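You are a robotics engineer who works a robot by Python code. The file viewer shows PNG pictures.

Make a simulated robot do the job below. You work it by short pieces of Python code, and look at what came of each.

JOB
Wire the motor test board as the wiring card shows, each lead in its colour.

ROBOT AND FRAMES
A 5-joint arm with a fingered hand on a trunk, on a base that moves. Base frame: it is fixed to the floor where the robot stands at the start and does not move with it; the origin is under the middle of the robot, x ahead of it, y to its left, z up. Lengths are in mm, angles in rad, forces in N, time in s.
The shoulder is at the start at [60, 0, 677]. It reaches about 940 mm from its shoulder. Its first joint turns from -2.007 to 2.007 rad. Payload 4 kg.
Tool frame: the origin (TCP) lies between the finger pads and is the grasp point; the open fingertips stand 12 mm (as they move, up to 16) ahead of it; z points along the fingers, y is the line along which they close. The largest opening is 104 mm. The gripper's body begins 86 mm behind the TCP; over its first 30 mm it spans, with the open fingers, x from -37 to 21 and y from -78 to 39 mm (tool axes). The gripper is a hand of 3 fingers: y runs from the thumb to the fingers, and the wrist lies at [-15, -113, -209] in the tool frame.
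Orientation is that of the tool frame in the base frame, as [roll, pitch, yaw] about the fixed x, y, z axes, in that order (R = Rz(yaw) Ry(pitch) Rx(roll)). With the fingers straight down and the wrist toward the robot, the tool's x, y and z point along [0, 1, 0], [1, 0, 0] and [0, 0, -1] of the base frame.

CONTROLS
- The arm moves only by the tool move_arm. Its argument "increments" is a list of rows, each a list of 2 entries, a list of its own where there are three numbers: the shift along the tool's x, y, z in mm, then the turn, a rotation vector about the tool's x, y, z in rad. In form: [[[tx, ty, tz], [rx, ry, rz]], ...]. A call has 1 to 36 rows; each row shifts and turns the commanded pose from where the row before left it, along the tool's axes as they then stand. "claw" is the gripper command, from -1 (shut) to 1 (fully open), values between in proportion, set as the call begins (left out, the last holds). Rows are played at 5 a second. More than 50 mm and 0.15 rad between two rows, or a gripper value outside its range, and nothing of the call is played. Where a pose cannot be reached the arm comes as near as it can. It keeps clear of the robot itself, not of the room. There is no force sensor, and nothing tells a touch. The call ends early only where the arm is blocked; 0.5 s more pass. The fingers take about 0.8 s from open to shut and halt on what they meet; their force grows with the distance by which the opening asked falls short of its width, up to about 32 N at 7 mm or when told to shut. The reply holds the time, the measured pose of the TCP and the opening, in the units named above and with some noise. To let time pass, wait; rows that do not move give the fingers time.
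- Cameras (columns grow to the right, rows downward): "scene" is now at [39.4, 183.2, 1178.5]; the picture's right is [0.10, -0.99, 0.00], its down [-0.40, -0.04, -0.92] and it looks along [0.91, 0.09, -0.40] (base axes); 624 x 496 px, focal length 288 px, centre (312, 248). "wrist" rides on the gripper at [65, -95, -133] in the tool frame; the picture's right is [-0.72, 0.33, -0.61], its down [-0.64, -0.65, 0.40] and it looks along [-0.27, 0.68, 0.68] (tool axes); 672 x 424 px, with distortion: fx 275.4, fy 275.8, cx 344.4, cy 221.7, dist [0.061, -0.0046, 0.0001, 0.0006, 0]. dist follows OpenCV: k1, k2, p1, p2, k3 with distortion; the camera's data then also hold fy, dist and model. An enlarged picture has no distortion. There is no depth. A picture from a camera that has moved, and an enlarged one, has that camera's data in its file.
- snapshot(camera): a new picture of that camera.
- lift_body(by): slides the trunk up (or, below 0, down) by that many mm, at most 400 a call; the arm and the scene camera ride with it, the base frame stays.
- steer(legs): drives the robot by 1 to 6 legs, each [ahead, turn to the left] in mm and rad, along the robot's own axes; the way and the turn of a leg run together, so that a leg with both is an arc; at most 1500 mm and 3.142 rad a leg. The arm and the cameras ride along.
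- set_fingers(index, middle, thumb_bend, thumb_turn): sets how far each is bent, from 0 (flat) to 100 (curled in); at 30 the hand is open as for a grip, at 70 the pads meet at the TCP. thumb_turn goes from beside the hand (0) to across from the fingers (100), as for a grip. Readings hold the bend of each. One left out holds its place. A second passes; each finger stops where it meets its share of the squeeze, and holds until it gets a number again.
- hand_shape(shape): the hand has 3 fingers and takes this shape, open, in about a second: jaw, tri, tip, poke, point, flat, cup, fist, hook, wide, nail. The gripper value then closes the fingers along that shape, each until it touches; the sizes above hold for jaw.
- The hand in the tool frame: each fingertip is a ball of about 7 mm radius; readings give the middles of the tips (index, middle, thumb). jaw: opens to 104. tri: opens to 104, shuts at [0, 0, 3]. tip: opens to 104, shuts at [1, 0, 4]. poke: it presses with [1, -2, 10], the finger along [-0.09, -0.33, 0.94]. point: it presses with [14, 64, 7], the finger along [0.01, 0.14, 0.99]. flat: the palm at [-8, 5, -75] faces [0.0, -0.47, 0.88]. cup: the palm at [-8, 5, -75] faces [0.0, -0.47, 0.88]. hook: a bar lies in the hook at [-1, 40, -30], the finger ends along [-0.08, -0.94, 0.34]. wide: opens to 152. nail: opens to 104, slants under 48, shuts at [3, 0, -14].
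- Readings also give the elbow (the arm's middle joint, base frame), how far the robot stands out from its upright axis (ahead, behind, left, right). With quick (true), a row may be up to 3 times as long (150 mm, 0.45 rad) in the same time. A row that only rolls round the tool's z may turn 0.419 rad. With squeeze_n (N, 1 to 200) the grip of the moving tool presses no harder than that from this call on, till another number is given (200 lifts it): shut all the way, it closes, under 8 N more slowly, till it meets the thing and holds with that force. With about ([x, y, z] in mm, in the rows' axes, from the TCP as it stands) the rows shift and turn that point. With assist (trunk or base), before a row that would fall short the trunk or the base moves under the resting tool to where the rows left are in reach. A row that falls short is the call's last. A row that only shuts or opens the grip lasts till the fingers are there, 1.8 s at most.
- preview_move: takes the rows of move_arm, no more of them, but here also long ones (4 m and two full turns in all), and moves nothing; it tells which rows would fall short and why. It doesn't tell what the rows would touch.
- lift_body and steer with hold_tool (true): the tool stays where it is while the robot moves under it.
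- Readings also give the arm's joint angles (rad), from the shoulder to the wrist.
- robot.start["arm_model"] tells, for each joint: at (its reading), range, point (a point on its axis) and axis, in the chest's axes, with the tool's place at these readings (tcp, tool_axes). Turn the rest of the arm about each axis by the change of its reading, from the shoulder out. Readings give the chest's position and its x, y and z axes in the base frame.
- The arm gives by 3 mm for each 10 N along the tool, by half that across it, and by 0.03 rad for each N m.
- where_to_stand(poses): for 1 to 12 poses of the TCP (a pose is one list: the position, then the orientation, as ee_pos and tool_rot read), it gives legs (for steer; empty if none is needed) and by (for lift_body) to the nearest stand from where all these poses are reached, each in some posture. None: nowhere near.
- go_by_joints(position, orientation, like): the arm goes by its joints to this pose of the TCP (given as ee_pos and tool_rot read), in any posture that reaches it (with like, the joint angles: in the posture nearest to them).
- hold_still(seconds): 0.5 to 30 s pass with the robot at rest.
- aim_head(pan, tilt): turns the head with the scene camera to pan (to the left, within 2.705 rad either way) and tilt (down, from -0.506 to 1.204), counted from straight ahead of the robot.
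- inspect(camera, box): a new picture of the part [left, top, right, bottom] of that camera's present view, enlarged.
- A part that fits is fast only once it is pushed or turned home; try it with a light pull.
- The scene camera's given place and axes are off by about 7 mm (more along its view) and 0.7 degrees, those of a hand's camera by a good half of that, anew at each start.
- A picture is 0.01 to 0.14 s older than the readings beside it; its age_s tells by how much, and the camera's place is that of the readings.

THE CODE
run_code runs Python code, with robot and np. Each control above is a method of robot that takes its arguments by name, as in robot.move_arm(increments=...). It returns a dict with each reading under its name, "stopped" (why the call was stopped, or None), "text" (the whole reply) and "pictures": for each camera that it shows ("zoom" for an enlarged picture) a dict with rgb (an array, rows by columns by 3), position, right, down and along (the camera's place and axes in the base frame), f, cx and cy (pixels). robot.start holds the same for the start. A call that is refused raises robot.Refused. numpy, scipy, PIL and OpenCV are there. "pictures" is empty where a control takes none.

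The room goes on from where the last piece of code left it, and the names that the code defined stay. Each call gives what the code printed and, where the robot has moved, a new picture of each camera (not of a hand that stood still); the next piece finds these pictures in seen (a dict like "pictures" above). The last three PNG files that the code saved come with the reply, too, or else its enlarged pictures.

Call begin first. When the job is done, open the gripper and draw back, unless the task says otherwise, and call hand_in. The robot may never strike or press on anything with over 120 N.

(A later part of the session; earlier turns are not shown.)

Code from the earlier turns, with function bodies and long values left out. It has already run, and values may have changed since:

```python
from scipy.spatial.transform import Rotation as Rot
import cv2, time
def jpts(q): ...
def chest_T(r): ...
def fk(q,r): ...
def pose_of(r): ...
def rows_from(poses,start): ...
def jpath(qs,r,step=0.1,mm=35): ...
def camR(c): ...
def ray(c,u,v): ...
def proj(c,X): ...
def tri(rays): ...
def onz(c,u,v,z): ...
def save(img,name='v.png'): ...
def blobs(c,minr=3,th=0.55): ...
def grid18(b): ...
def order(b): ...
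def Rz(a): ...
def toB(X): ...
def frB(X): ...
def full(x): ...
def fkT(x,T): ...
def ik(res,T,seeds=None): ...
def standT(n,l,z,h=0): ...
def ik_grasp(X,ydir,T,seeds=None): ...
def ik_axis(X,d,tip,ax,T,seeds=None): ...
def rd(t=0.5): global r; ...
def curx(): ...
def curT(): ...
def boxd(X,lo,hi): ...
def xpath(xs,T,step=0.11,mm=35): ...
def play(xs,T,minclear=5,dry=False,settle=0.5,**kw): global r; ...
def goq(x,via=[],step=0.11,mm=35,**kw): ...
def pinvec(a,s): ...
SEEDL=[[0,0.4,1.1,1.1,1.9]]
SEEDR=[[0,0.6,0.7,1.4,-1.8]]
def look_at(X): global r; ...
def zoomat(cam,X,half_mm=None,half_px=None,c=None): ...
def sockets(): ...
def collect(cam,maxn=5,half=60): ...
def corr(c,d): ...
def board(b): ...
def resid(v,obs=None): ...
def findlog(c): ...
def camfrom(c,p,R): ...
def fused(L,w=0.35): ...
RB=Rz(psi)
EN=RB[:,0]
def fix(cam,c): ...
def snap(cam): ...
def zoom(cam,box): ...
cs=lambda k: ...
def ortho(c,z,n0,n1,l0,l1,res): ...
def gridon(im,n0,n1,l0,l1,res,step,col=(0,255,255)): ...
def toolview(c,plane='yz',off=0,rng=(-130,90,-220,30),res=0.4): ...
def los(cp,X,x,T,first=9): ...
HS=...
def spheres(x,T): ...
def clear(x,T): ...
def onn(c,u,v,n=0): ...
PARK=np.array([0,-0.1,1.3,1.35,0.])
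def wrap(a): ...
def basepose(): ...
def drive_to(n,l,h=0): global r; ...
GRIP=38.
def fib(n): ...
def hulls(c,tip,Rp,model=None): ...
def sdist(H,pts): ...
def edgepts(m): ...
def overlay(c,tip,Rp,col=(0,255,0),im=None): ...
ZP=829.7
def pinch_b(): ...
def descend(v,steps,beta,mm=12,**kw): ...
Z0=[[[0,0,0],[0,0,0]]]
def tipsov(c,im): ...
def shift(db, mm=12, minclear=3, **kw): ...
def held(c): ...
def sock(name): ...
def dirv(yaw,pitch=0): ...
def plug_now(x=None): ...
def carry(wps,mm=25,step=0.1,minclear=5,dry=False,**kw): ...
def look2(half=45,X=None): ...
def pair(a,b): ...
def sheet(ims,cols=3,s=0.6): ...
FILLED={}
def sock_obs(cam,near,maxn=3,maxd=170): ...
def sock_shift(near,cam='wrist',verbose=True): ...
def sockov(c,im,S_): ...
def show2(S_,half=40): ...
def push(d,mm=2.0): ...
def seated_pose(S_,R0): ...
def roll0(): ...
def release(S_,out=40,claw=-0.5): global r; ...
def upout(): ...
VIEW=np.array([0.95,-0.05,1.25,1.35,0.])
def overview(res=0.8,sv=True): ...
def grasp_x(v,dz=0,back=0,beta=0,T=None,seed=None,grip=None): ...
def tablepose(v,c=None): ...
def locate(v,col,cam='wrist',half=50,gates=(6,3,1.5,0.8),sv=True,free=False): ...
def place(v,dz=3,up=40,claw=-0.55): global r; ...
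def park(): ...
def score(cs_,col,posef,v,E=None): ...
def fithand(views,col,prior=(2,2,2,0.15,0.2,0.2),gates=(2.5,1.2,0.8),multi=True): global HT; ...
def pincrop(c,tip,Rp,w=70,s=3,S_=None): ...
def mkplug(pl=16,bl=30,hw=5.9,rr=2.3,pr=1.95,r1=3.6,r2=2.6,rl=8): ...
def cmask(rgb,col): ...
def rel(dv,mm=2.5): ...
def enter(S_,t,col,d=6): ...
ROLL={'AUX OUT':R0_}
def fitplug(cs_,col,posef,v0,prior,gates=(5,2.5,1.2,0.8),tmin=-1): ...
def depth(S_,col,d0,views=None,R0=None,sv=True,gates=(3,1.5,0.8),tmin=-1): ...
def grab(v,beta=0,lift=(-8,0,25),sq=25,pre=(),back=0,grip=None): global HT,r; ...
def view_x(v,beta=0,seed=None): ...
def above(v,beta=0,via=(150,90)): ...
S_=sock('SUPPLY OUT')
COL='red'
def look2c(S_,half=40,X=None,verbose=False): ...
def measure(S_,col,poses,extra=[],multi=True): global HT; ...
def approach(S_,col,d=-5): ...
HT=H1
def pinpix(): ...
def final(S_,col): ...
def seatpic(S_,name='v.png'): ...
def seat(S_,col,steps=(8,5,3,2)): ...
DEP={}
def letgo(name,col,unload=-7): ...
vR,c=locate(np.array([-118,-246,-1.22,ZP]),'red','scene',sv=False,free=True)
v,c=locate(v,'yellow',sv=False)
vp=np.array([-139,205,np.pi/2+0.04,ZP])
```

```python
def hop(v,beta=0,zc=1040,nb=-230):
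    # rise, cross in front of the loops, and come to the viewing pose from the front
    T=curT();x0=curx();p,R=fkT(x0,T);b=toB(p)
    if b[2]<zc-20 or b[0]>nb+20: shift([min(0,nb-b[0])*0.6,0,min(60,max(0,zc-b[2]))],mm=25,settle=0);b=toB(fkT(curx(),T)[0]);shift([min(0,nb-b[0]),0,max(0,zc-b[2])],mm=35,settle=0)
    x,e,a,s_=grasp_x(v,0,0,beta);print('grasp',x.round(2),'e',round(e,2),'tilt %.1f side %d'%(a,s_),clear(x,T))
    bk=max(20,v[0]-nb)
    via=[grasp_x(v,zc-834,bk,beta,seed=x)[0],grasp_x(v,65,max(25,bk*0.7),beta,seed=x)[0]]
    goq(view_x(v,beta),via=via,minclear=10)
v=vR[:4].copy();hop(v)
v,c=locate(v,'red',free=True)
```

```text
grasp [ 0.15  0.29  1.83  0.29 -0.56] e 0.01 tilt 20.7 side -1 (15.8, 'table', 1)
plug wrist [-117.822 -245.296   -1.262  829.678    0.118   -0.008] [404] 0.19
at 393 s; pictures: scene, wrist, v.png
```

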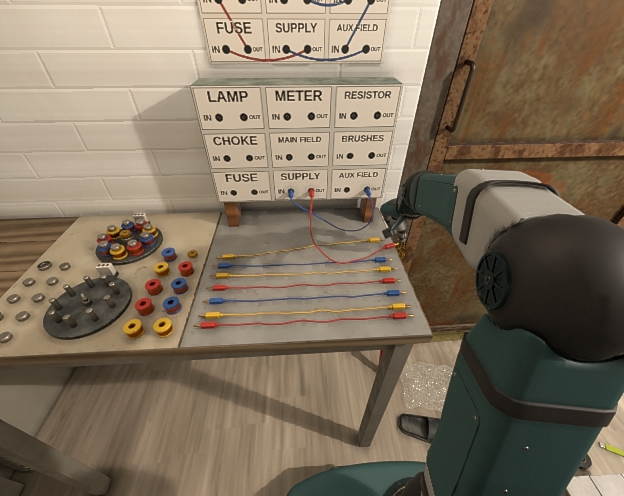

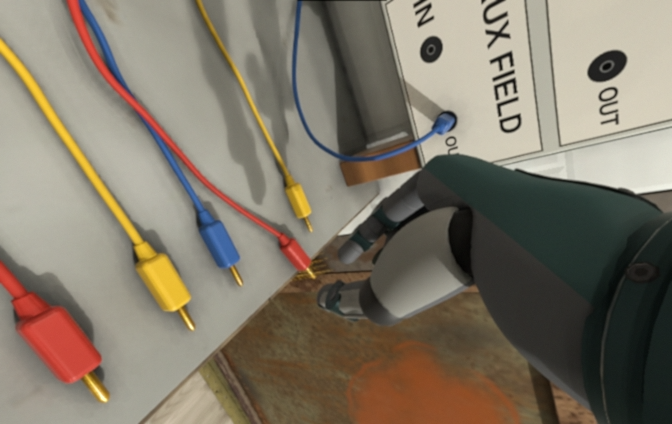

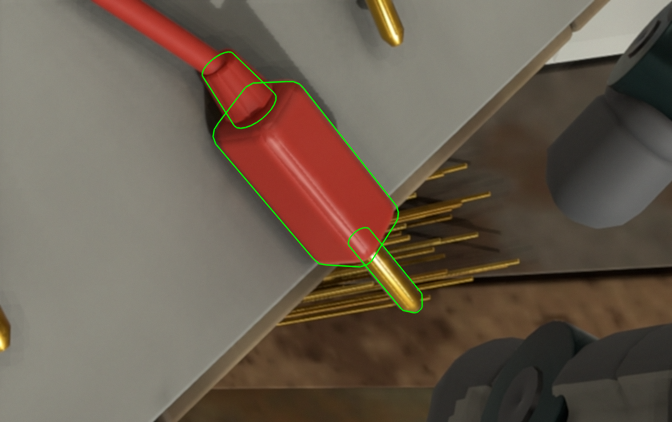

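```python
v=v[:4];grab(v,0,lift=(-15,10,40))
S_=sock('FUSE IN');COL='red';print(plug_now())
w=[([-160,-220,930],-1.0),([-190,-80,990],-0.6),([-130,90,990],-0.3),(S_+[-50,-15,30],-0.4)]
carry(w,dry=True);carry(w);look_at(frB(S_));rd()
HV=list(look2(45));fithand(HV,COL)
save(pair(*[overlay(c,*held(c)) for c in HV]))
```

```text
pinch [-121.3 -239.1  836.9] err [-1.3 -0.4 -0.2] ee err [-1.5 -1.1  0.6]
pinch [-119.8 -239.1  833.4] err [ 0.1 -0.5  0.3] ee err [ 0.5 -0.9  0.3]
shut 8.0 [1.5, 10.8, 3.4] [0.0, -9.9, 3.0] [-119.9 -238.9  834.1]
lifted 9.5 axis [-0.932 -0.001  0.363]
(array([-124.569, -265.615,  867.882]), -1.2644452721000965, -0.01228025049587258)
[-0.528  0.968  0.215  1.449 -0.806]
rows 24 clear (55.5, 'table', 1) tcp n max -85 z min 876
fit [-3.216  0.674  2.984 -0.099 -0.01   0.069] [193, 176] 0.23 tip [-31.3   2.3  17. ] axis [-0.932  0.069  0.356] tilt 20.9 cam front -142.8
at 409 s; pictures: scene, wrist, v.png
```

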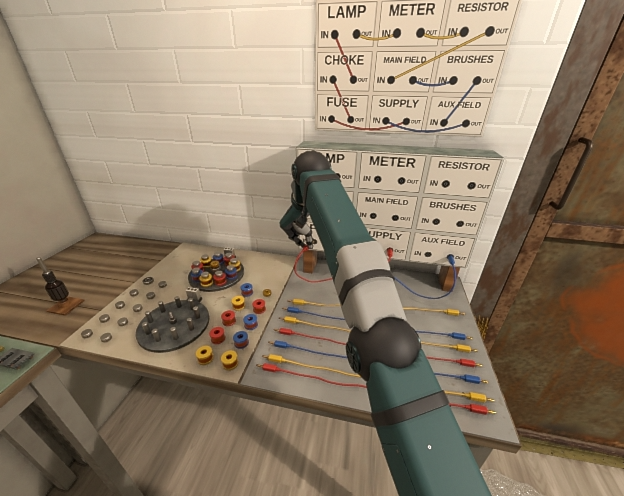

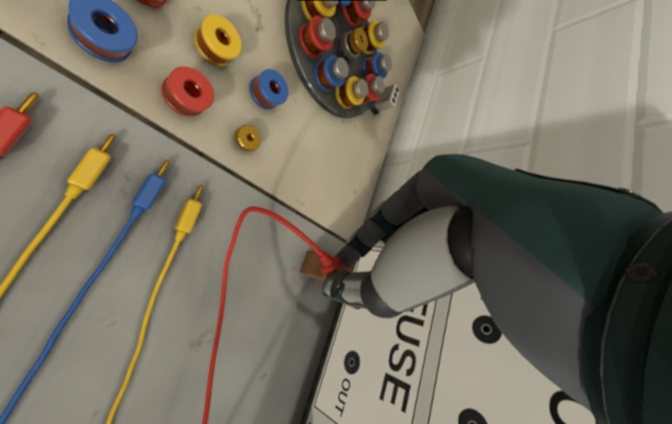

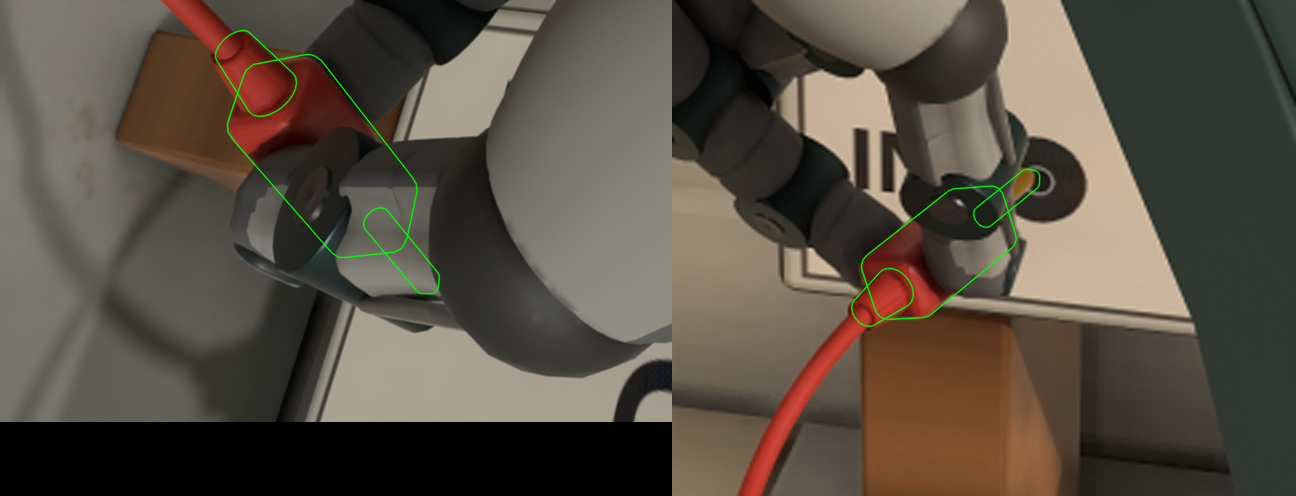

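```python
def reach(S_,T=None,d=25):
    T=T or curT();x,e=ik_axis(frB(S_+[d,0,0]),EN,HT[0],HT[1][:,0],T,[curx()]);x2,_=ik_axis(frB(S_+[18,0,0]),EN,HT[0],HT[1][:,0],T,[x]);return x.round(2),round(e,2),clear(x2,T)
c_,Rc=curT()
for dz in (0,80,150): print(dz,reach(S_,(c_+[0,0,dz],Rc)))
print(reach(S_,standT(-750,0,876)))
FING=[[((0,10,5),7.5),((1,20,-12),8.5),((3,30,-38),9.5),((4,29,-75),13)],[((-12,28,-72),13),((-10,32,-22),9.5),((-10,5,-25),8.5),((-9,-2,-56),7)],[((0,-11,4),8.5),((0,-21,-14),11),((0,-36,-52),13),((0,-35,-78),18)]]
HS2=list(HS[11:])
for ch in FING:
    for (a,ra),(b,rb) in zip(ch[:-1],ch[1:]):
        for t in np.linspace(0,1,5): HS2.append((np.array(a)*(1-t)+np.array(b)*t,ra*(1-t)+rb*t))
def pinvis(x,T,cp):
    p,R=fkT(x,T);C=np.array([p+R@np.array(c,float) for c,_ in HS2]+[c for c,_ in spheres(x,T)[len(HS):]]);rad=np.array([q for _,q in HS2]+[q for _,q in spheres(x,T)[len(HS):]])
    out=[]
    for s in (0,14):
        X=p+R@(HT[0]-s*HT[1][:,0]);d=X-cp;t=np.clip((C-cp)@d/(d@d),0,1);out.append((np.linalg.norm(cp+t[:,None]*d-C,axis=1)-rad).min())
    dv=R.T@d/np.linalg.norm(d);return min(out),dv,np.degrees(np.arccos(abs(dv@HT[1][:,0])))
def viewcands(S_,offs,yaws=np.arange(-1.2,1.21,0.2),pitches=(-0.35,0,0.35),T=None,cp=None):
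    T=T or curT();cp=snap('scene')['position'] if cp is None else cp;out=[]
    for o_ in offs:
        for pi_ in pitches:
            for ya in yaws:
                x,e=ik_axis(frB(S_+o_),RB@dirv(ya,pi_),HT[0],HT[1][:,0],T,[[curx()[0],0.4,1.1,1.0,np.sign(HT[0][0])*1.8+ya]])
                if e>0.3 or x[1]<-0.2 or x[2]<0.3 or x[3]<-0.3 or abs(x[4])>2.9: continue
                m,dv,ang=pinvis(x,T,cp)
                if m>1 and ang>22 and clear(x,T)[0]>12: out.append((np.array(o_),round(ya,2),pi_,round(m,1),dv,round(ang)))
    return out
t0=time.time();cd=viewcands(S_,[(-60,-30,40)]);print(time.time()-t0)
for c in cd: print(c)
```

```text
0 (array([-0.5 ,  1.06,  0.21,  1.31, -1.19]), np.float64(37.9), (22.6, 'board', 4))
80 (array([-0.5 ,  1.16,  0.21,  1.29, -1.2 ]), np.float64(21.95), (14.7, 'board', 4))
150 (array([-0.5 ,  1.25,  0.21,  1.24, -1.21]), np.float64(11.63), (9.2, 'board', 4))
(array([-0.32,  1.02,  0.21,  1.52, -1.4 ]), np.float64(8.25), (7.3, 'board', 4))
4.266803741455078
at 409 s; pictures: none, as the robot has not moved
```

```python
def reach2(name,a,s_,T):
    ax=pinvec(a,s_);x,e=ik_axis(frB(sock(name)+[25,0,0]),EN,ax*39+[0,0,4],ax,T,SEEDL if s_>0 else SEEDR)
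    return '%s(%.2f,%.2f)'%('ok ' if e<0.2 and x[2]>0.4 and x[3]<1.95 else 'NO ',x[2],x[3])
for st in [(-715,-152,1026),(-715,-152,1100),(-715,-80,1026),(-715,0,1026),(-715,165,976),(-715,165,1076)]:
    T=standT(*st);print(st)
    for nm,a,s_ in [('FUSE IN',21,-1),('CHOKE IN',28,-1),('LAMP IN',28,-1),('RESISTOR IN',28,-1),('CHOKE OUT',35,1),('LAMP OUT',35,1),('RESISTOR OUT',35,1)]: print('   ',nm,reach2(nm,a,s_,T),end='')
    print()
```

```text
(-715, -152, 1026)
    FUSE IN ok (0.54,1.19)    CHOKE IN ok (0.54,1.22)    LAMP IN NO (0.21,1.42)    RESISTOR IN ok (0.93,1.29)    CHOKE OUT ok (1.36,0.75)    LAMP OUT ok (1.11,1.02)    RESISTOR OUT ok (1.28,1.03)
(-715, -152, 1100)
    FUSE IN ok (0.72,1.00)    CHOKE IN ok (0.82,0.98)    LAMP IN NO (0.21,1.41)    RESISTOR IN ok (1.18,1.06)    CHOKE OUT ok (1.47,0.57)    LAMP OUT ok (1.31,0.82)    RESISTOR OUT ok (1.47,0.83)
(-715, -80, 1026)
    FUSE IN ok (0.88,1.05)    CHOKE IN ok (0.86,1.10)    LAMP IN NO (0.21,1.53)    RESISTOR IN ok (0.95,1.28)    CHOKE OUT ok (1.45,0.75)    LAMP OUT ok (1.21,1.02)    RESISTOR OUT ok (1.23,1.04)
(-715, 0, 1026)
    FUSE IN ok (1.09,0.98)    CHOKE IN ok (1.05,1.04)    LAMP IN ok (0.64,1.38)    RESISTOR IN ok (0.92,1.28)    CHOKE OUT ok (1.51,0.75)    LAMP OUT ok (1.27,1.02)    RESISTOR OUT ok (1.13,1.05)
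(-715, 165, 976)
    FUSE IN ok (1.20,1.03)    CHOKE IN ok (1.11,1.13)    LAMP IN ok (0.64,1.49)    RESISTOR IN NO (0.21,1.59)    CHOKE OUT ok (1.41,0.89)    LAMP OUT ok (1.11,1.18)    RESISTOR OUT NO (0.21,1.44)
(-715, 165, 1076)
    FUSE IN ok (1.34,0.80)    CHOKE IN ok (1.34,0.86)    LAMP IN ok (1.11,1.13)    RESISTOR IN ok (0.88,1.17)    CHOKE OUT ok (1.60,0.63)    LAMP OUT ok (1.41,0.89)    RESISTOR OUT ok (0.92,0.97)
at 409 s; pictures: none, as the robot has not moved
```

```python
carry([([-110,110,985],-0.3)])
p_before=plug_now()
r=robot.lift_body(by=150,hold_tool=True);print(r['stopped']);rd();print(plug_now(),r['chest position'])
r=robot.steer(legs=[[40,0]],hold_tool=True);print(r['stopped']);rd();print(plug_now(),basepose(),r['chest position'])
look_at(frB(S_));rd()
print(reach(S_))
cd=viewcands(S_,[(-60,-30,40),(-90,-90,40)])
for c in cd: print(c)
```

```text
None
(array([-109.172,  108.734,  986.027]), -0.29805747062242377, 0.002126062068879796) [193.2, -110.4, 1027.2]
None
(array([-109.622,  108.683,  984.62 ]), -0.2957161277267504, -0.009429860373901795) (np.float64(-722.8530025508888), np.float64(-151.65192596024696), np.float64(0.005217765981755829)) [222.6, -100.5, 1026.4]
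(array([-0.51,  1.09,  0.51,  1.16, -1.19]), np.float64(0.0), (4.7, 'board', 4))
(array([-60, -30,  40]), np.float64(-1.0), -0.35, np.float64(1.8), array([-0.242,  0.794,  0.558]), 61)
(array([-60, -30,  40]), np.float64(0.4), 0, np.float64(1.7), array([-0.471,  0.275,  0.838]), 41)
(array([-60, -30,  40]), np.float64(0.6), 0, np.float64(1.5), array([-0.402,  0.199,  0.894]), 45)
(array([-90, -90,  40]), np.float64(-1.2), -0.35, np.float64(6.1), array([-0.265,  0.929,  0.257]), 66)
(array([-90, -90,  40]), np.float64(0.4), -0.35, np.float64(4.2), array([-0.685,  0.102,  0.722]), 26)
(array([-90, -90,  40]), np.float64(1.2), 0.35, np.float64(13.5), array([0.262, 0.505, 0.822]), 85)
at 418 s; pictures: scene, wrist
```

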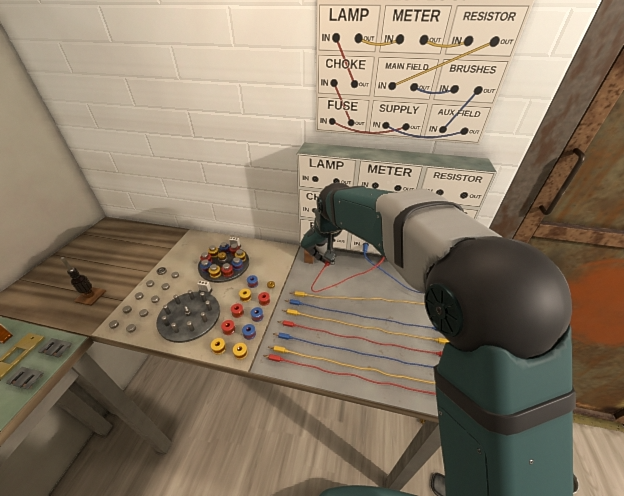

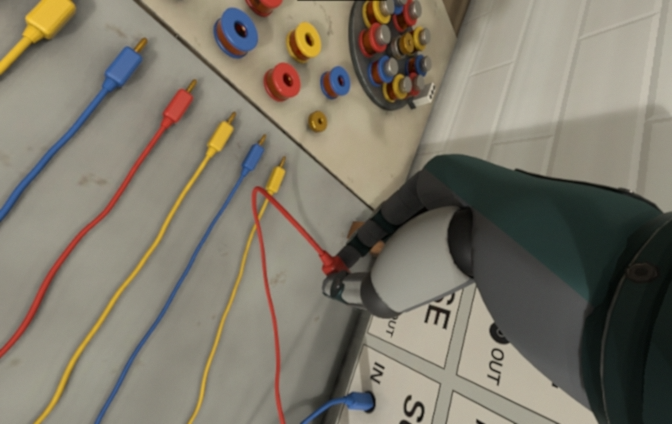

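```python
def measure(S_,col,poses,multi=True,prior=(2,2,2,0.15,0.2,0.2)):
    global HT
    V=[]
    for w in poses:
        carry([w]);V+=look2c(S_)
    fithand(V,col,multi=multi,prior=prior)
    save(sheet([overlay(c,*held(c)) for c in V[1::2]+V[::2]],len(poses),0.6),'b.png');return V
V=measure(S_,COL,[(S_+[-90,-90,40],-1.15,-0.3),(S_+[-60,-30,40],0.45,0)])
print(reach(S_))
```

```text
ik residual 11.307704041710913 [-0.442  1.155  0.215  1.771 -0.143]
Traceback (most recent call last):
  File "code80", line 9, in <module>
    V=measure(S_,COL,[(S_+[-90,-90,40],-1.15,-0.3),(S_+[-60,-30,40],0.45,0)])
  File "code80", line 6, in measure
    carry([w]);V+=look2c(S_)
    ~~~~~^^^^^
  File "code38", line 21, in carry
    if not dry: raise RuntimeError('ik')
                ^^^^^^^^^^^^^^^^^^^^^^^^
RuntimeError: ik
at 418 s; pictures: none, as the robot has not moved
```

```python
def plug_x(X,ya,pi_=0,T=None):
    T=T or curT();x,e=ik_axis(frB(X),RB@dirv(ya,pi_),HT[0],HT[1][:,0],T,[[curx()[0],0.4,1.1,1.0,np.sign(HT[0][0])*1.8+ya],curx()]);assert e<0.3,(x,e);return x
def measure(S_,col,poses,multi=True,prior=(2,2,2,0.15,0.2,0.2)):
    global HT
    V=[]
    for w in poses:
        goq(plug_x(*w),step=0.1,mm=25,minclear=8);V+=look2c(S_)
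    fithand(V,col,multi=multi,prior=prior)
    save(sheet([overlay(c,*held(c)) for c in V[1::2]+V[::2]],len(poses),0.6),'b.png');return V
print(curx(),plug_x(S_+[-90,-90,40],-1.0,-0.35),plug_x(S_+[-60,-30,40],0.45,0))
V=measure(S_,COL,[(S_+[-90,-90,40],-1.0,-0.35),(S_+[-60,-30,40],0.45,0)])
print(reach(S_))
```

```text
Traceback (most recent call last):
  File "code81", line 11, in <module>
    print(curx(),plug_x(S_+[-90,-90,40],-1.0,-0.35),plug_x(S_+[-60,-30,40],0.45,0))
                 ~~~~~~^^^^^^^^^^^^^^^^^^^^^^^^^^^^
  File "code81", line 3, in plug_x
    T=T or curT();x,e=ik_axis(frB(X),RB@dirv(ya,pi_),HT[0],HT[1][:,0],T,[[curx()[0],0.4,1.1,1.0,np.sign(HT[0][0])*1.8+ya],curx()]);assert e<0.3,(x,e);return x
                                                                                                                                          ^^^^^
AssertionError: (array([-0.451,  1.156,  0.215,  1.787, -0.29 ]), np.float64(3.297752764436366))
at 418 s; pictures: none, as the robot has not moved
```

```python
def viewcands(S_,offs,yaws=np.arange(-1.0,1.01,0.2),pitches=(-0.6,-0.3,0,0.3),T=None,cp=None,mmin=0.5):
    T=T or curT();cp=snap('scene')['position'] if cp is None else cp;out=[]
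    for o_ in offs:
        for pi_ in pitches:
            for ya in yaws:
                x,e=ik_axis(frB(S_+o_),RB@dirv(ya,pi_),HT[0],HT[1][:,0],T,[[curx()[0],0.4,1.1,1.0,np.sign(HT[0][0])*1.8+ya]])
                if e>0.3 or x[1]<-0.2 or x[2]<0.45 or x[3]<-0.3 or abs(x[4])>2.9: continue
                m,dv,ang=pinvis(x,T,cp)
                if m>mmin and ang>22 and clear(x,T)[0]>12: out.append((list(o_),float(round(ya,2)),pi_,float(round(m,1)),dv.round(2),round(ang),x.round(2)))
    return out
print(curx())
cd=viewcands(S_,[(-70,-40,40),(-90,-130,50)])
for c in cd: print(*c)
```

```text
[-0.506  0.408  1.578  0.679 -0.871]
[-70, -40, 40] 0.4 -0.3 3.0 [-0.69  0.15  0.71] 25 [-0.53  0.86  0.77  1.48 -1.61]
[-70, -40, 40] 0.6 -0.3 2.1 [-0.61  0.05  0.79] 31 [-0.52  0.82  0.85  1.44 -1.81]
[-70, -40, 40] 0.4 0 2.0 [-0.46  0.27  0.84] 42 [-0.53  0.57  1.31  0.92 -1.6 ]
[-90, -130, 50] -1.0 -0.3 1.9 [-0.4   0.85  0.35] 56 [-0.39  0.64  1.11  1.16 -0.27]
[-90, -130, 50] 0.2 -0.3 1.8 [-0.7   0.2   0.69] 25 [-0.42  0.64  1.13  1.35 -1.51]
[-90, -130, 50] 0.4 -0.3 4.0 [-0.63  0.09  0.77] 30 [-0.41  0.61  1.18  1.33 -1.72]
[-90, -130, 50] 0.4 0 1.0 [-0.4   0.22  0.89] 45 [-0.41  0.39  1.57  0.85 -1.72]
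at 418 s; pictures: none, as the robot has not moved
```

```python
V=measure(S_,COL,[(S_+[-90,-130,50],-1.0,-0.3),(S_+[-70,-40,40],0.4,-0.2)])
print(reach(S_))
```

```text
tw [ 0.2 -1.2 -0.4] ts [0.3 0.4 0.2]
  tw [ 0.1 -1.  -0.3] ts [0.2 0.4 0.3]
fit [ 0.906  0.497 -1.237 -0.008 -0.071 -0.05 ] [219, 288, 231, 246] 0.24 tip [-32.6   1.1  15.8] axis [-0.958  0.026  0.286] tilt 16.6 cam front -131.9
(array([-0.52,  1.24,  0.21,  1.36, -1.19]), np.float64(9.23), (7.8, 'board', 4))
at 424 s; pictures: scene, wrist, b.png
```

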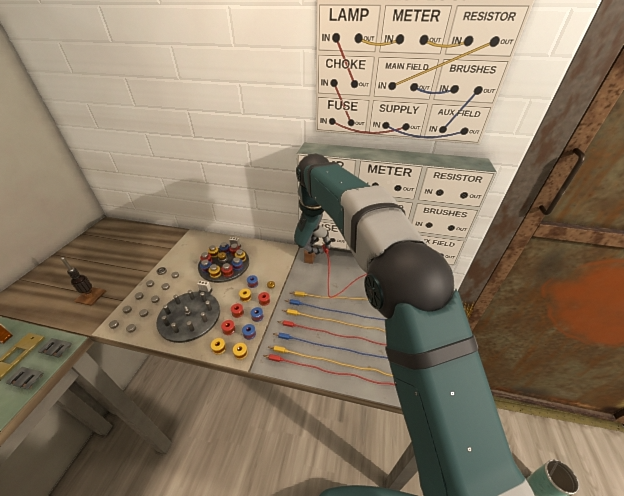

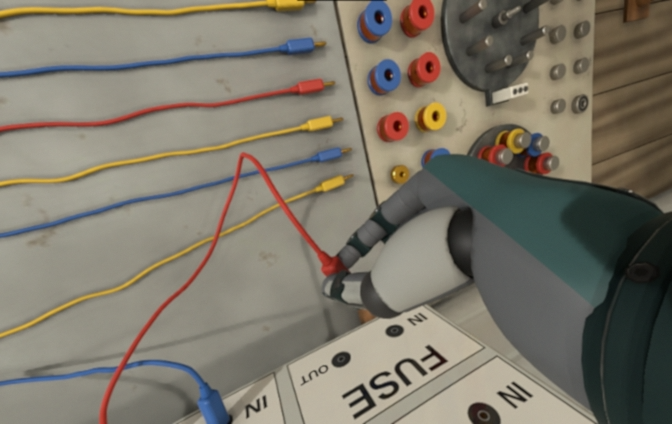

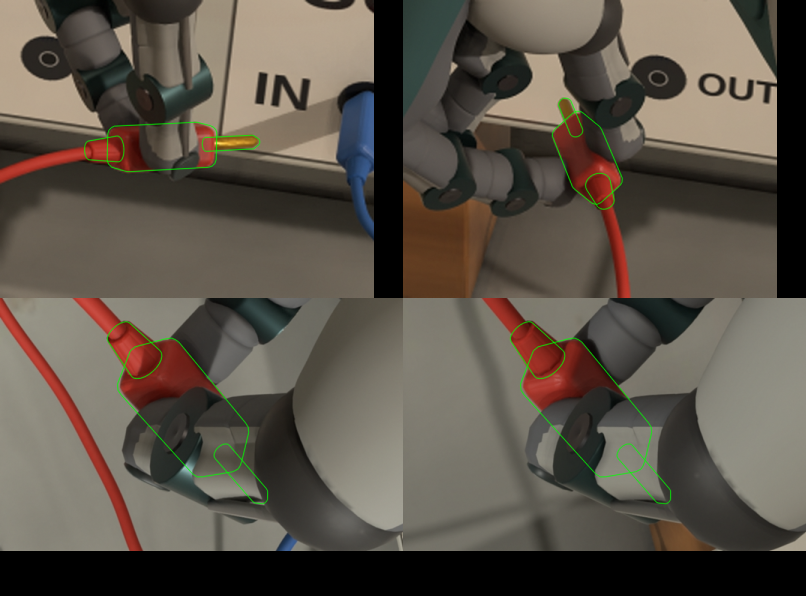

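```python
carry([([-130,90,1000],-0.2,0),([-180,-80,1000],-0.7,0),([-150,-215,925],-1.2,0)],settle=0)
vp=np.array([-127,-197,-1.35,ZP]);place(vp,dz=1.5,up=30,claw=-0.58)
v,c=locate(vp,'red',gates=(10,6,3,1.5,0.8),half=60)
for l_ in (-50,0,50,100,165): print(l_,grasp_x(v,T=standT(-722,l_,1026))[1:])
```

```text
pinch [-128.4 -189.9  835.6] err [0.2 0.3 1. ] ee err [1.  0.8 1.4]
pinch [-148.3 -194.5  888.7] err [-0.3  0.   0.6] ee err [-1.5 -0.   0.6]
plug wrist [-126.862 -194.073   -0.995  829.7  ] [375] 0.21
-50 (np.float64(4.379109576611195e-13), 48.56716734000836, -1)
0 (np.float64(3.150060109522532e-13), 61.35733367745366, -1)
50 (np.float64(1.3893897889446514), 88.15158575636173, 1)
100 (np.float64(16.18599900718596), 85.26431119232186, 1)
165 (np.float64(33.97596074656526), 80.55632450004684, 1)
at 436 s; pictures: scene, wrist, v.png
```

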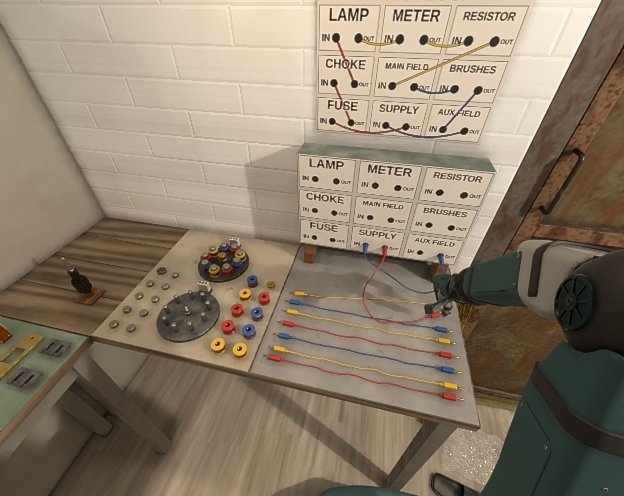

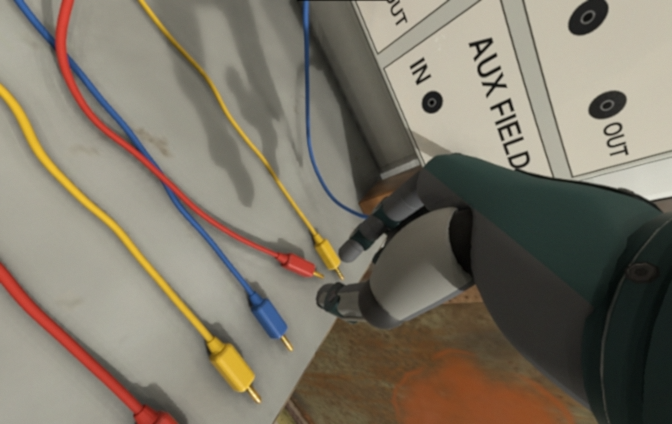

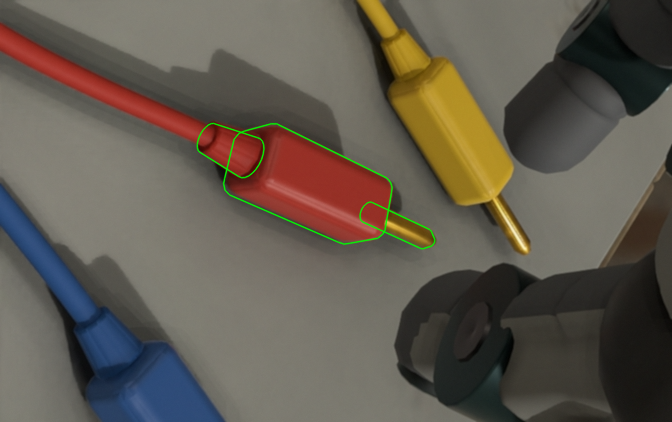

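```python
print(grasp_x(v)[1:],reach2('FUSE IN',27,-1,curT()))
goq(view_x(v),minclear=10);v,c=locate(v,'red',free=True,sv=False);v=v[:4]
grab(v,0,lift=(-15,0,40))
carry([([-160,-200,930],-0.9),([-190,-80,1000],-0.6),(S_+[-90,-130,50],-0.7,-0.2)],settle=0)
cd=viewcands(S_,[(-70,-40,40),(-90,-130,50)],yaws=[-0.9,-0.7,-0.5,0.1,0.3,0.5],pitches=(-0.3,0))
for c in cd: print(*c)
```

```text
(np.float64(0.004258505958271232), 32.076240303486586, -1) ok (0.78,0.98)
plug wrist [-123.386 -193.298   -0.993  829.686    0.065   -0.003] [415] 0.16
pinch [-127.7 -187.4  836.8] err [-0.5  0.1 -0.3] ee err [-0.2  0.7  0.1]
pinch [-127.5 -187.9  833.4] err [-0.3 -0.5  0.3] ee err [-0.6  0.3  0.7]
shut 5.8 [2.7, 9.9, 4.0] [0.4, -11.5, 3.0] [-126.6 -188.3  834.2]
lifted 7.0 axis [-0.849  0.007  0.528]
[-70, -40, 40] 0.5 -0.3 2.4 [-0.51  0.07  0.86] 28 [-0.53  0.68  1.07  1.24 -1.88]
[-90, -130, 50] 0.3 -0.3 1.4 [-0.53  0.11  0.84] 27 [-0.43  0.5   1.34  1.16 -1.79]
at 450 s; pictures: scene, wrist, 931_zoom.png
```

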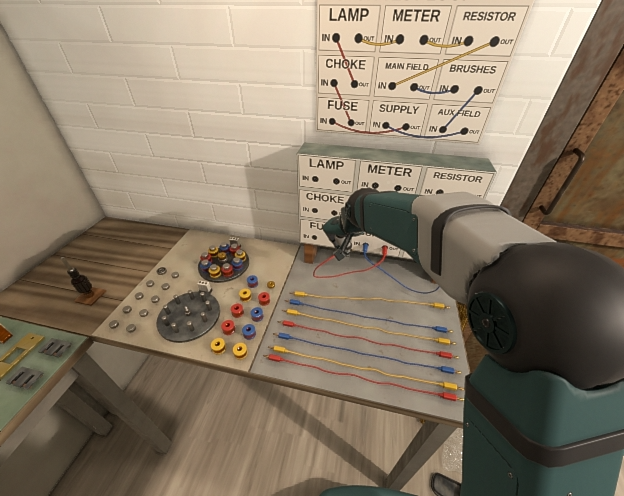

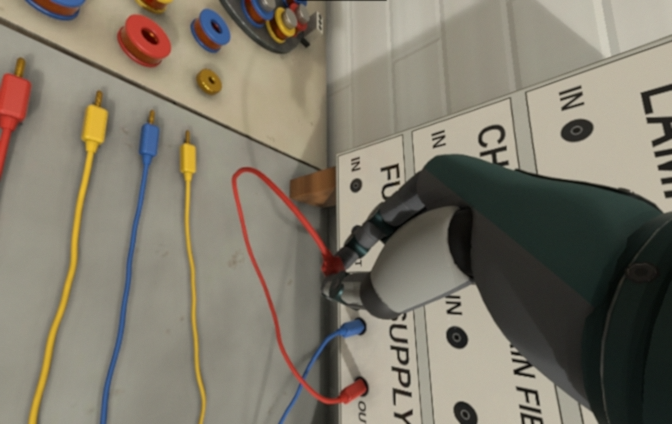

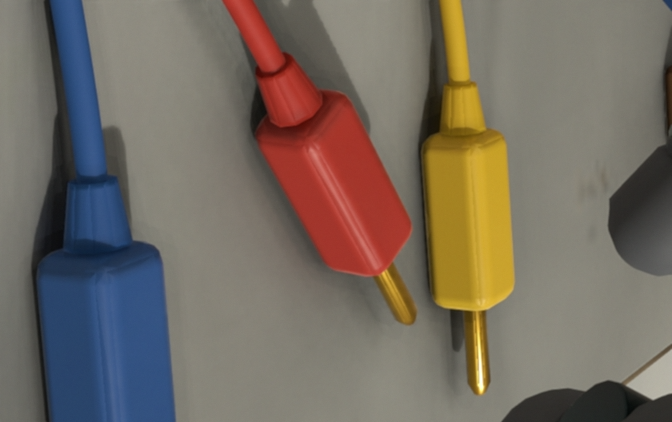

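```python
V=measure(S_,COL,[(S_+[-90,-130,60],-1.15,-0.45),(S_+[-70,-40,40],0.45,-0.25)])
print(reach(S_))
carry([(S_+[-40,0,5],0,0)],settle=0)
t,cw,cc=approach(S_,COL)
save(pair(*[sockov(c,overlay(c,*held(c)),S_) for c in (cw,cc)]))
```

```text
tw [ 0.2 -0.8 -0. ] ts [0.3 0.4 0.3]
  tw [ 0.3 -0.8 -0.2] ts [0.1 0.6 0. ]
fit [-2.241  0.099  1.481 -0.096  0.002 -0.049] [197, 308, 204, 178] 0.22 tip [-27.5  -2.5  24.3] axis [-0.849 -0.042  0.527] tilt 31.8 cam front -149.5
(array([-0.52,  0.92,  0.85,  0.9 , -1.38]), np.float64(0.0), (8.8, 'board', 7))
  tw [ 0.1 -0.9 -0.3] ts [0. 0. 0.]
tip-sock [-5.   0.2  1.8] [-0.001  0.005] width 6.6
at 460 s; pictures: scene, wrist, b.png, v.png
```

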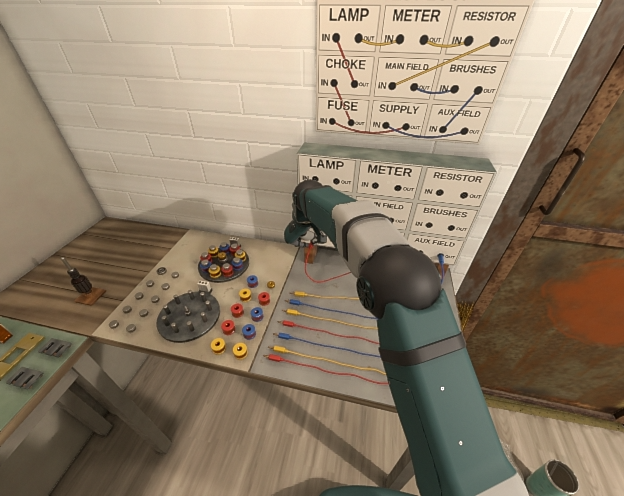

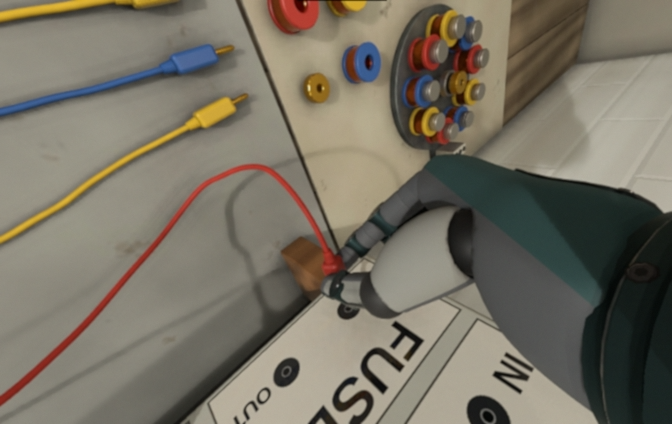

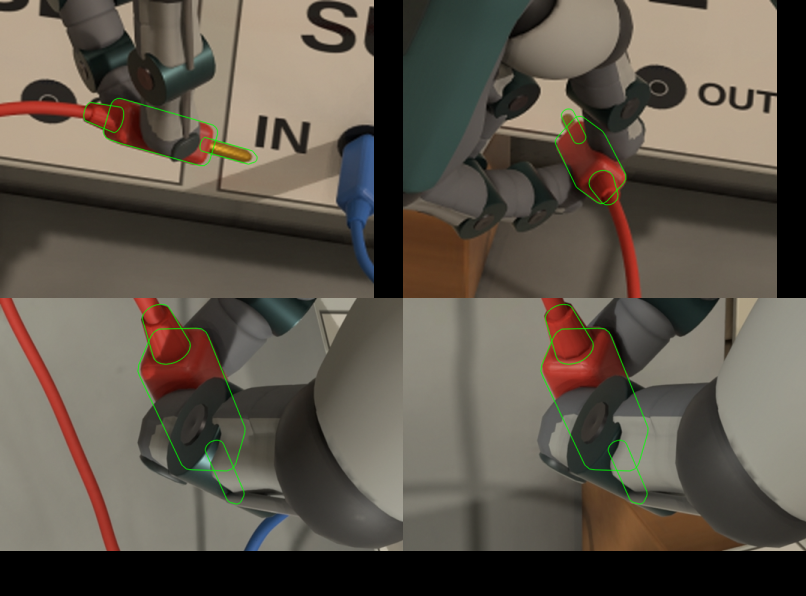

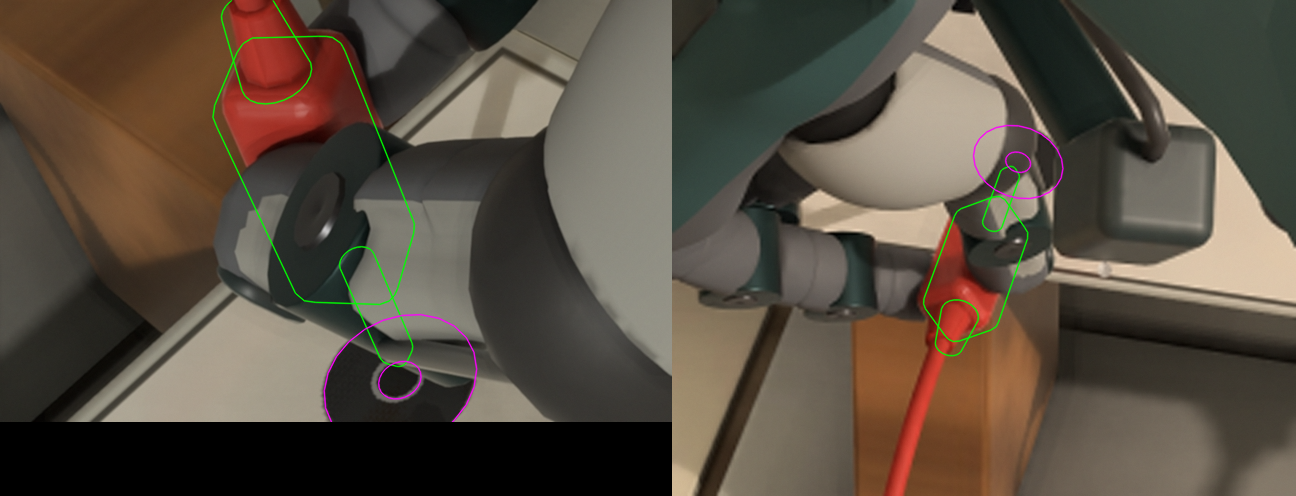

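```python
H0=HT
for pr in (V[:2],V[2:4],[cw,cc]):
    HT=H0;fithand(pr,COL,prior=(1.5,1,1,0.15,0.1,0.1),multi=False)
HT=H0
goq(plug_x(S_+[-35,-10,15],0.42,-0.22),mm=15);V3=look2c(S_);fithand(V3,COL,prior=(1.5,1,1,0.15,0.1,0.1),multi=False)
save(pair(*[overlay(c,*held(c)) for c in V3]))
```

```text
fit [ 0.69   1.073 -0.066  0.002  0.001  0.092] [194, 314] 0.18 tip [-27.9   2.   25.1] axis [-0.843  0.049  0.535] tilt 32.4 cam front -159.6
fit [-0.519 -0.117  0.11  -0.016  0.04   0.024] [203, 207] 0.2 tip [-26.3  -1.8  25.3] axis [-0.827 -0.022  0.562] tilt 34.2 cam front -154.1
fit [ 0.438  1.085  0.469  0.007 -0.044 -0.081] [232, 175] 0.16 tip [-28.9  -4.3  22.4] axis [-0.87  -0.119  0.479] tilt 28.6 cam front -137.6
  tw [ 0.4 -0.2  0.2] ts [0. 0. 0.]
fit [-0.068  0.756  0.531 -0.039  0.02  -0.022] [201, 193] 0.16 tip [-27.4  -2.6  24.4] axis [-0.839 -0.067  0.541] tilt 32.7 cam front -148.2
at 463 s; pictures: scene, wrist, v.png
```

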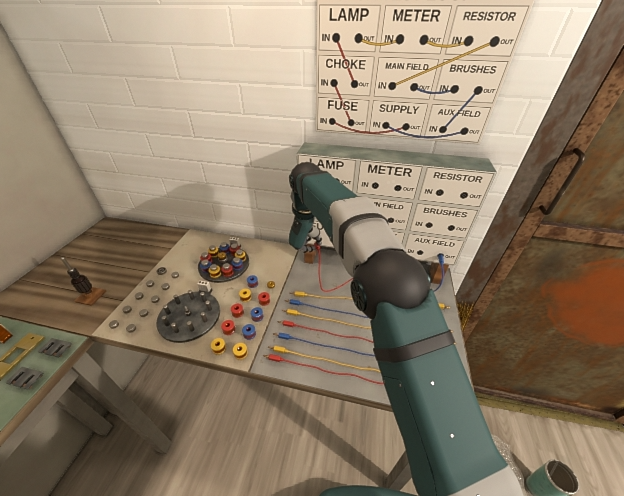

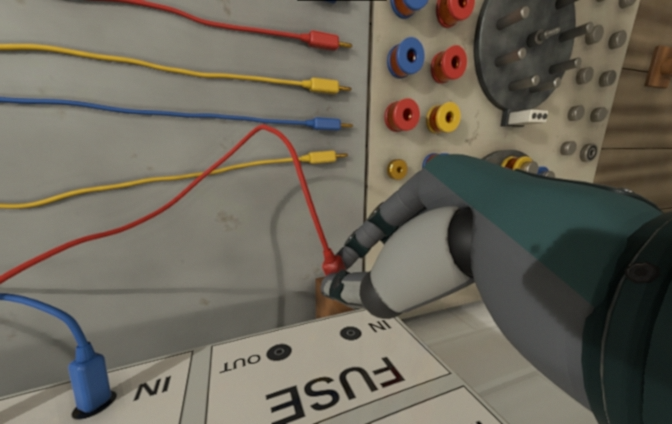

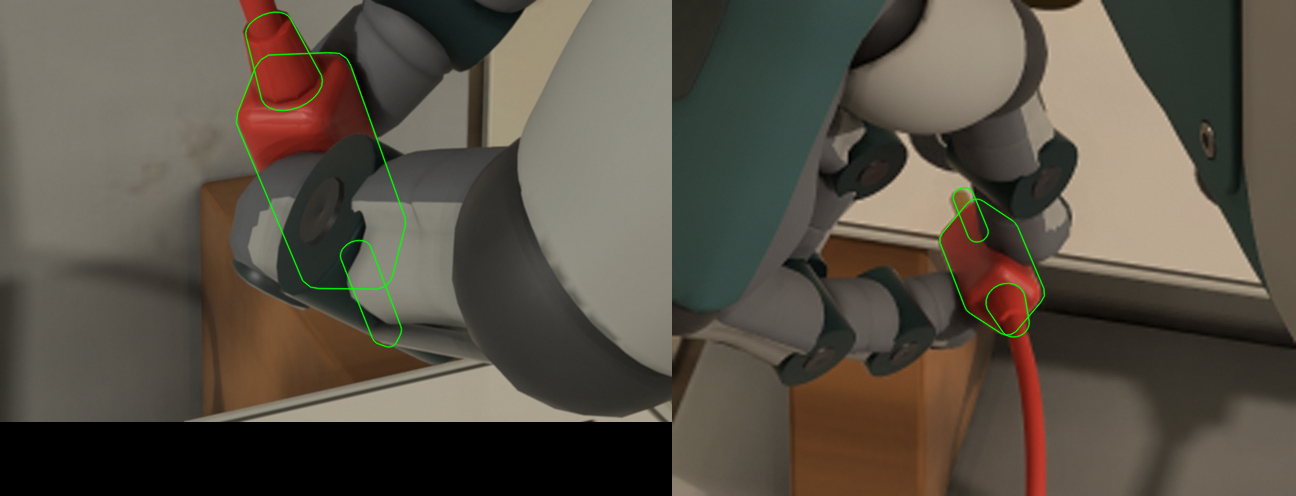

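```python
def handmodel(H):
    t0,R0=H
    def mk(v):
        Rn=R0@Rot.from_rotvec(v[3:]).as_matrix();g=t0-GRIP*R0[:,0]+R0@v[:3];return g+GRIP*Rn[:,0],Rn
    def pf(v,c):
        p,R=c['tool'];t,Rn=mk(v);return p+R@t,R@Rn
    return mk,pf
def track(Href,cref,cnow,col,prior=(0.2,0.6,0.2,0.03,0.02,0.1)):
    global HT
    mk,pf=handmodel(Href)
    va,na,ra=fitplug([cref],col,pf,np.zeros(6),prior,(2,1,0.6));vb,nb,rb=fitplug([cnow],col,pf,np.zeros(6),prior,(2,1,0.6))
    HT=mk(vb-va);print('track',(vb-va).round(3),na,nb,round(ra,2),round(rb,2),'tip',HT[0].round(1))
Href=HT;cref=V3[0]
track(Href,cref,cw,COL);HT=Href
t,cw,cc=approach(S_,COL)
track(Href,cref,cw,COL);print('tip-sock',(plug_now()[0]-S_-t).round(1),np.round(plug_now()[1:],3))
save(pair(*[sockov(c,overlay(c,*held(c)),S_) for c in (cw,cc)]))
```

```text
track [-0.017 -0.029 -0.041 -0.001 -0.001  0.006] [196] [220] 0.13 0.12 tip [-27.4  -2.4  24.4]
  tw [ 0.3 -0.7  0.1] ts [0. 0. 0.]
tip-sock [-6.1  0.6 -0.1] [-0.002  0.001] width 6.6
track [ 0.111 -0.592  0.064 -0.009  0.005  0.08 ] [196] [211] 0.13 0.19 tip [-27.2  -0.2  24.9]
tip-sock [-6.1  2.5 -1.7] [ 0.059 -0.05 ]
at 465 s; pictures: scene, wrist, v.png
```

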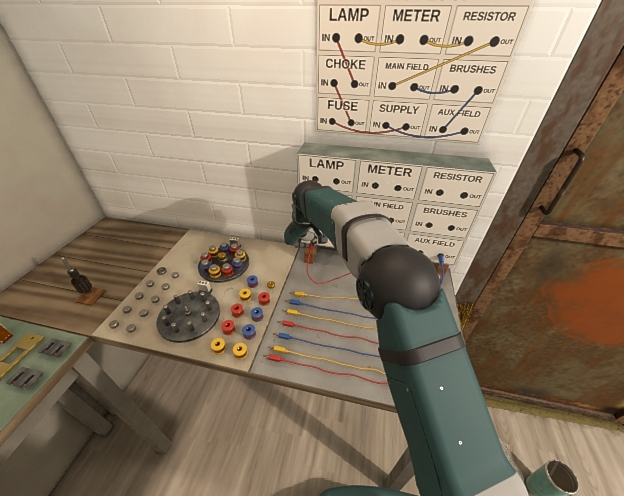

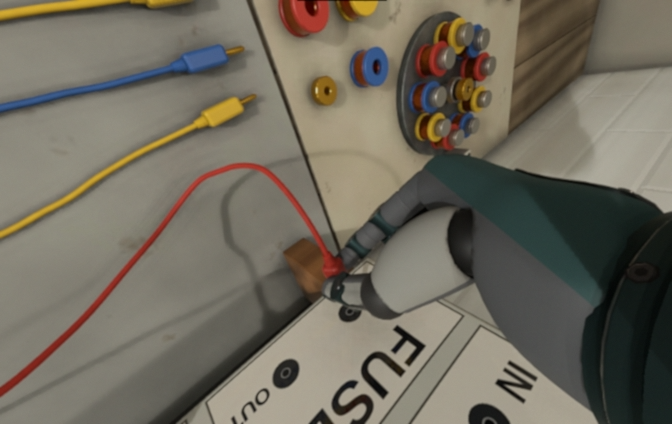

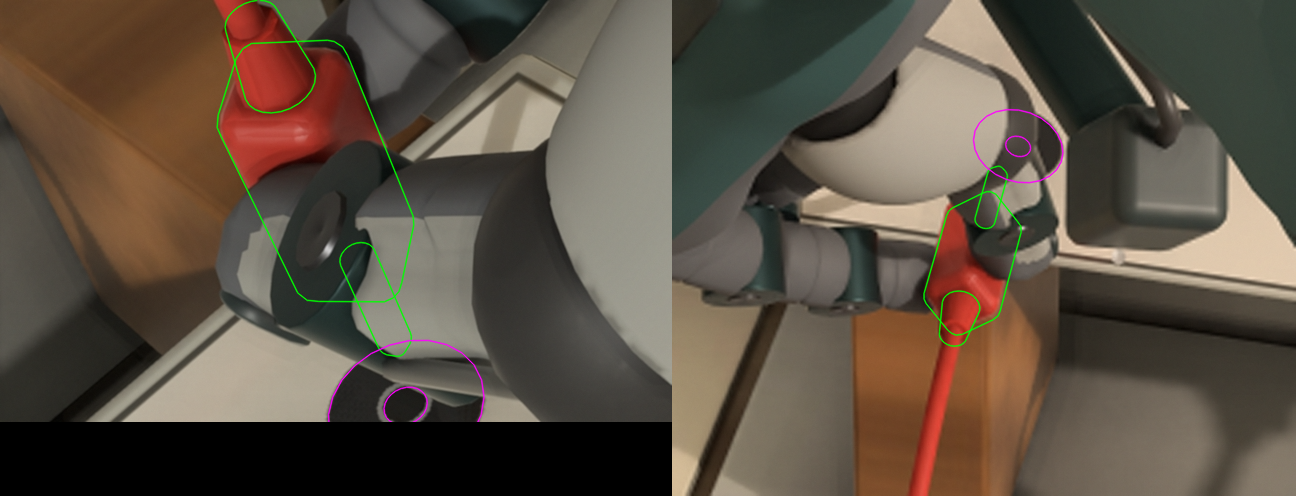

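```python
def close_in(S_,t,col,n=-2.5,it=2):
    for k in range(it):
        off=plug_now()[0]-(S_+t);p0,ya,pi_=plug_now(curx());_,yb,pb=plug_now()
        carry([(p0+[n-off[0],-off[1],-off[2]],ya-yb,pi_-pb)],mm=2.5,step=0.03,minclear=0)
        cw=look2(40)[0];track(Href,cref,cw,col);off=plug_now()[0]-S_-t;print('tip-sock',off.round(1),np.round(plug_now()[1:],3))
        if np.hypot(*off[1:])<1.2: break
close_in(S_,t,COL)
d=enter(S_,t,COL)[0]
```

```text
track [ 0.077 -0.604  0.008 -0.006  0.003  0.077] [196] [181] 0.13 0.18 tip [-27.2  -0.4  24.8]
tip-sock [-2.7 -0.   0.2] [-0.     0.003]
entered [ 5.8  0.1 -0.2] 5.8
depth [ 6.37  0.3  -0.25  0.02 -0.03  0.  ] [203, 139] 0.23
at 468 s; pictures: scene, wrist, v.png
```

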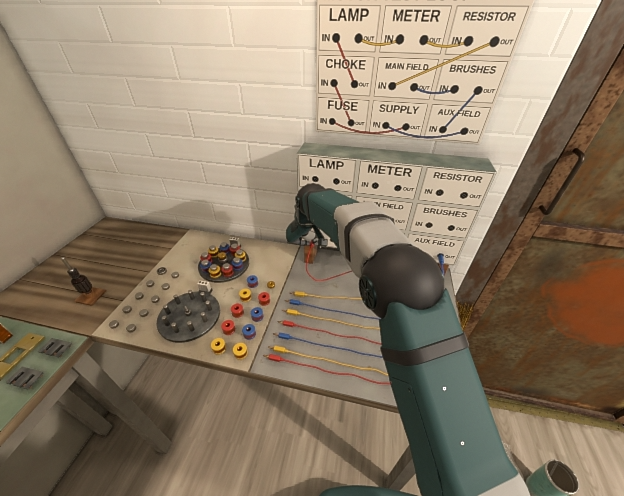

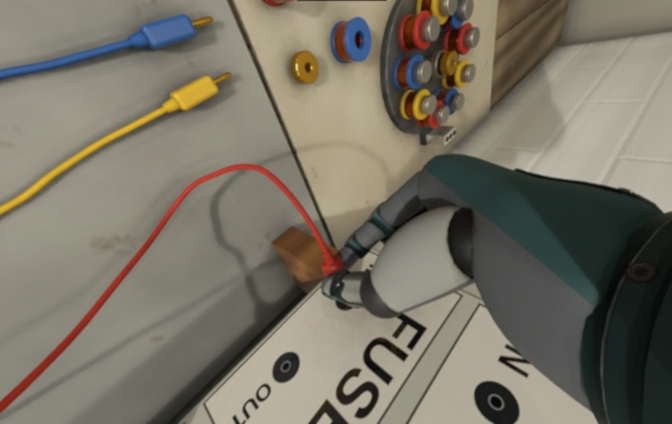

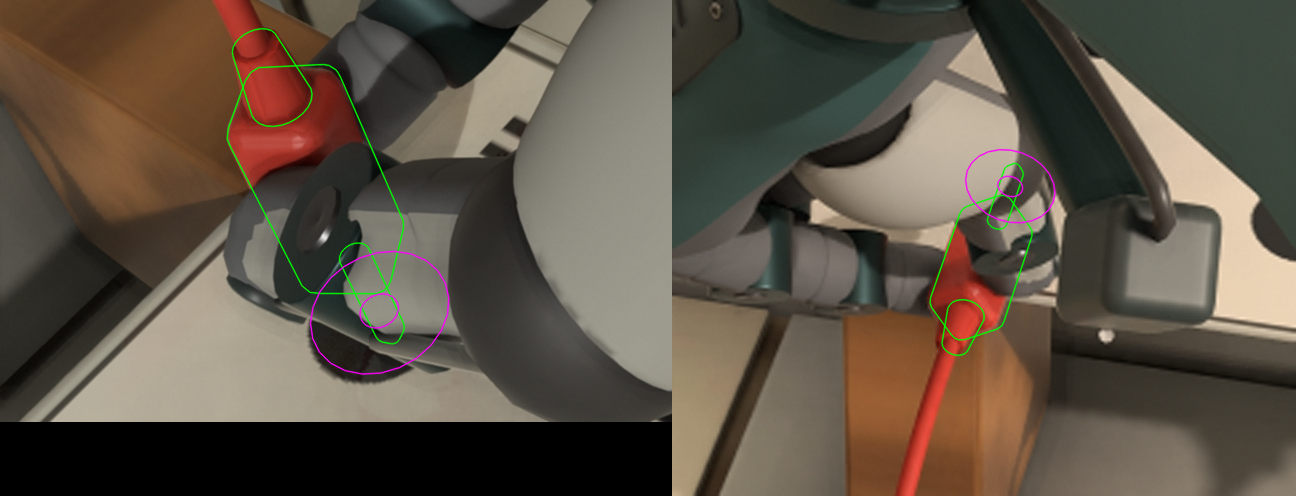

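```python
d=seat(S_,COL)[0]
if d>14.8:
    letgo('FUSE IN',COL)
```

```text
push 8 -> [11.6  0.3  0.7] -0.003 0.004 5.7 [1.2, 9.0, 3.9] [1.3, -11.1, 3.0]
push 5 -> [13.8  0.4  0.1] -0.003 -0.002 6.0 [1.7, 8.8, 4.2] [2.0, -10.7, 1.3]
push 3 -> [17.7 -0.5  0.2] -0.004 -0.0 5.8 [1.7, 8.8, 4.2] [2.0, -10.7, 1.3]
push 2 -> [18.8 -0.1  0.3] 0.001 0.0 5.8 [1.7, 8.8, 4.2] [2.0, -10.7, 1.3]
depth [16.51  0.26 -0.12  0.03 -0.01  0.  ] [248, 76] 0.2
push -7 -> [16.9 -1.   0.2] 0.001 0.002 5.6 [1.7, 8.8, 4.2] [0.3, -11.4, 3.1]
  tw [ 0.1 -1.2 -0.3] ts [0. 0. 0.]
depth [16.25  0.01 -0.05  0.05 -0.01  0.01] [253, 102] 0.2
at 480 s; pictures: scene, wrist, v.png, a.png
```

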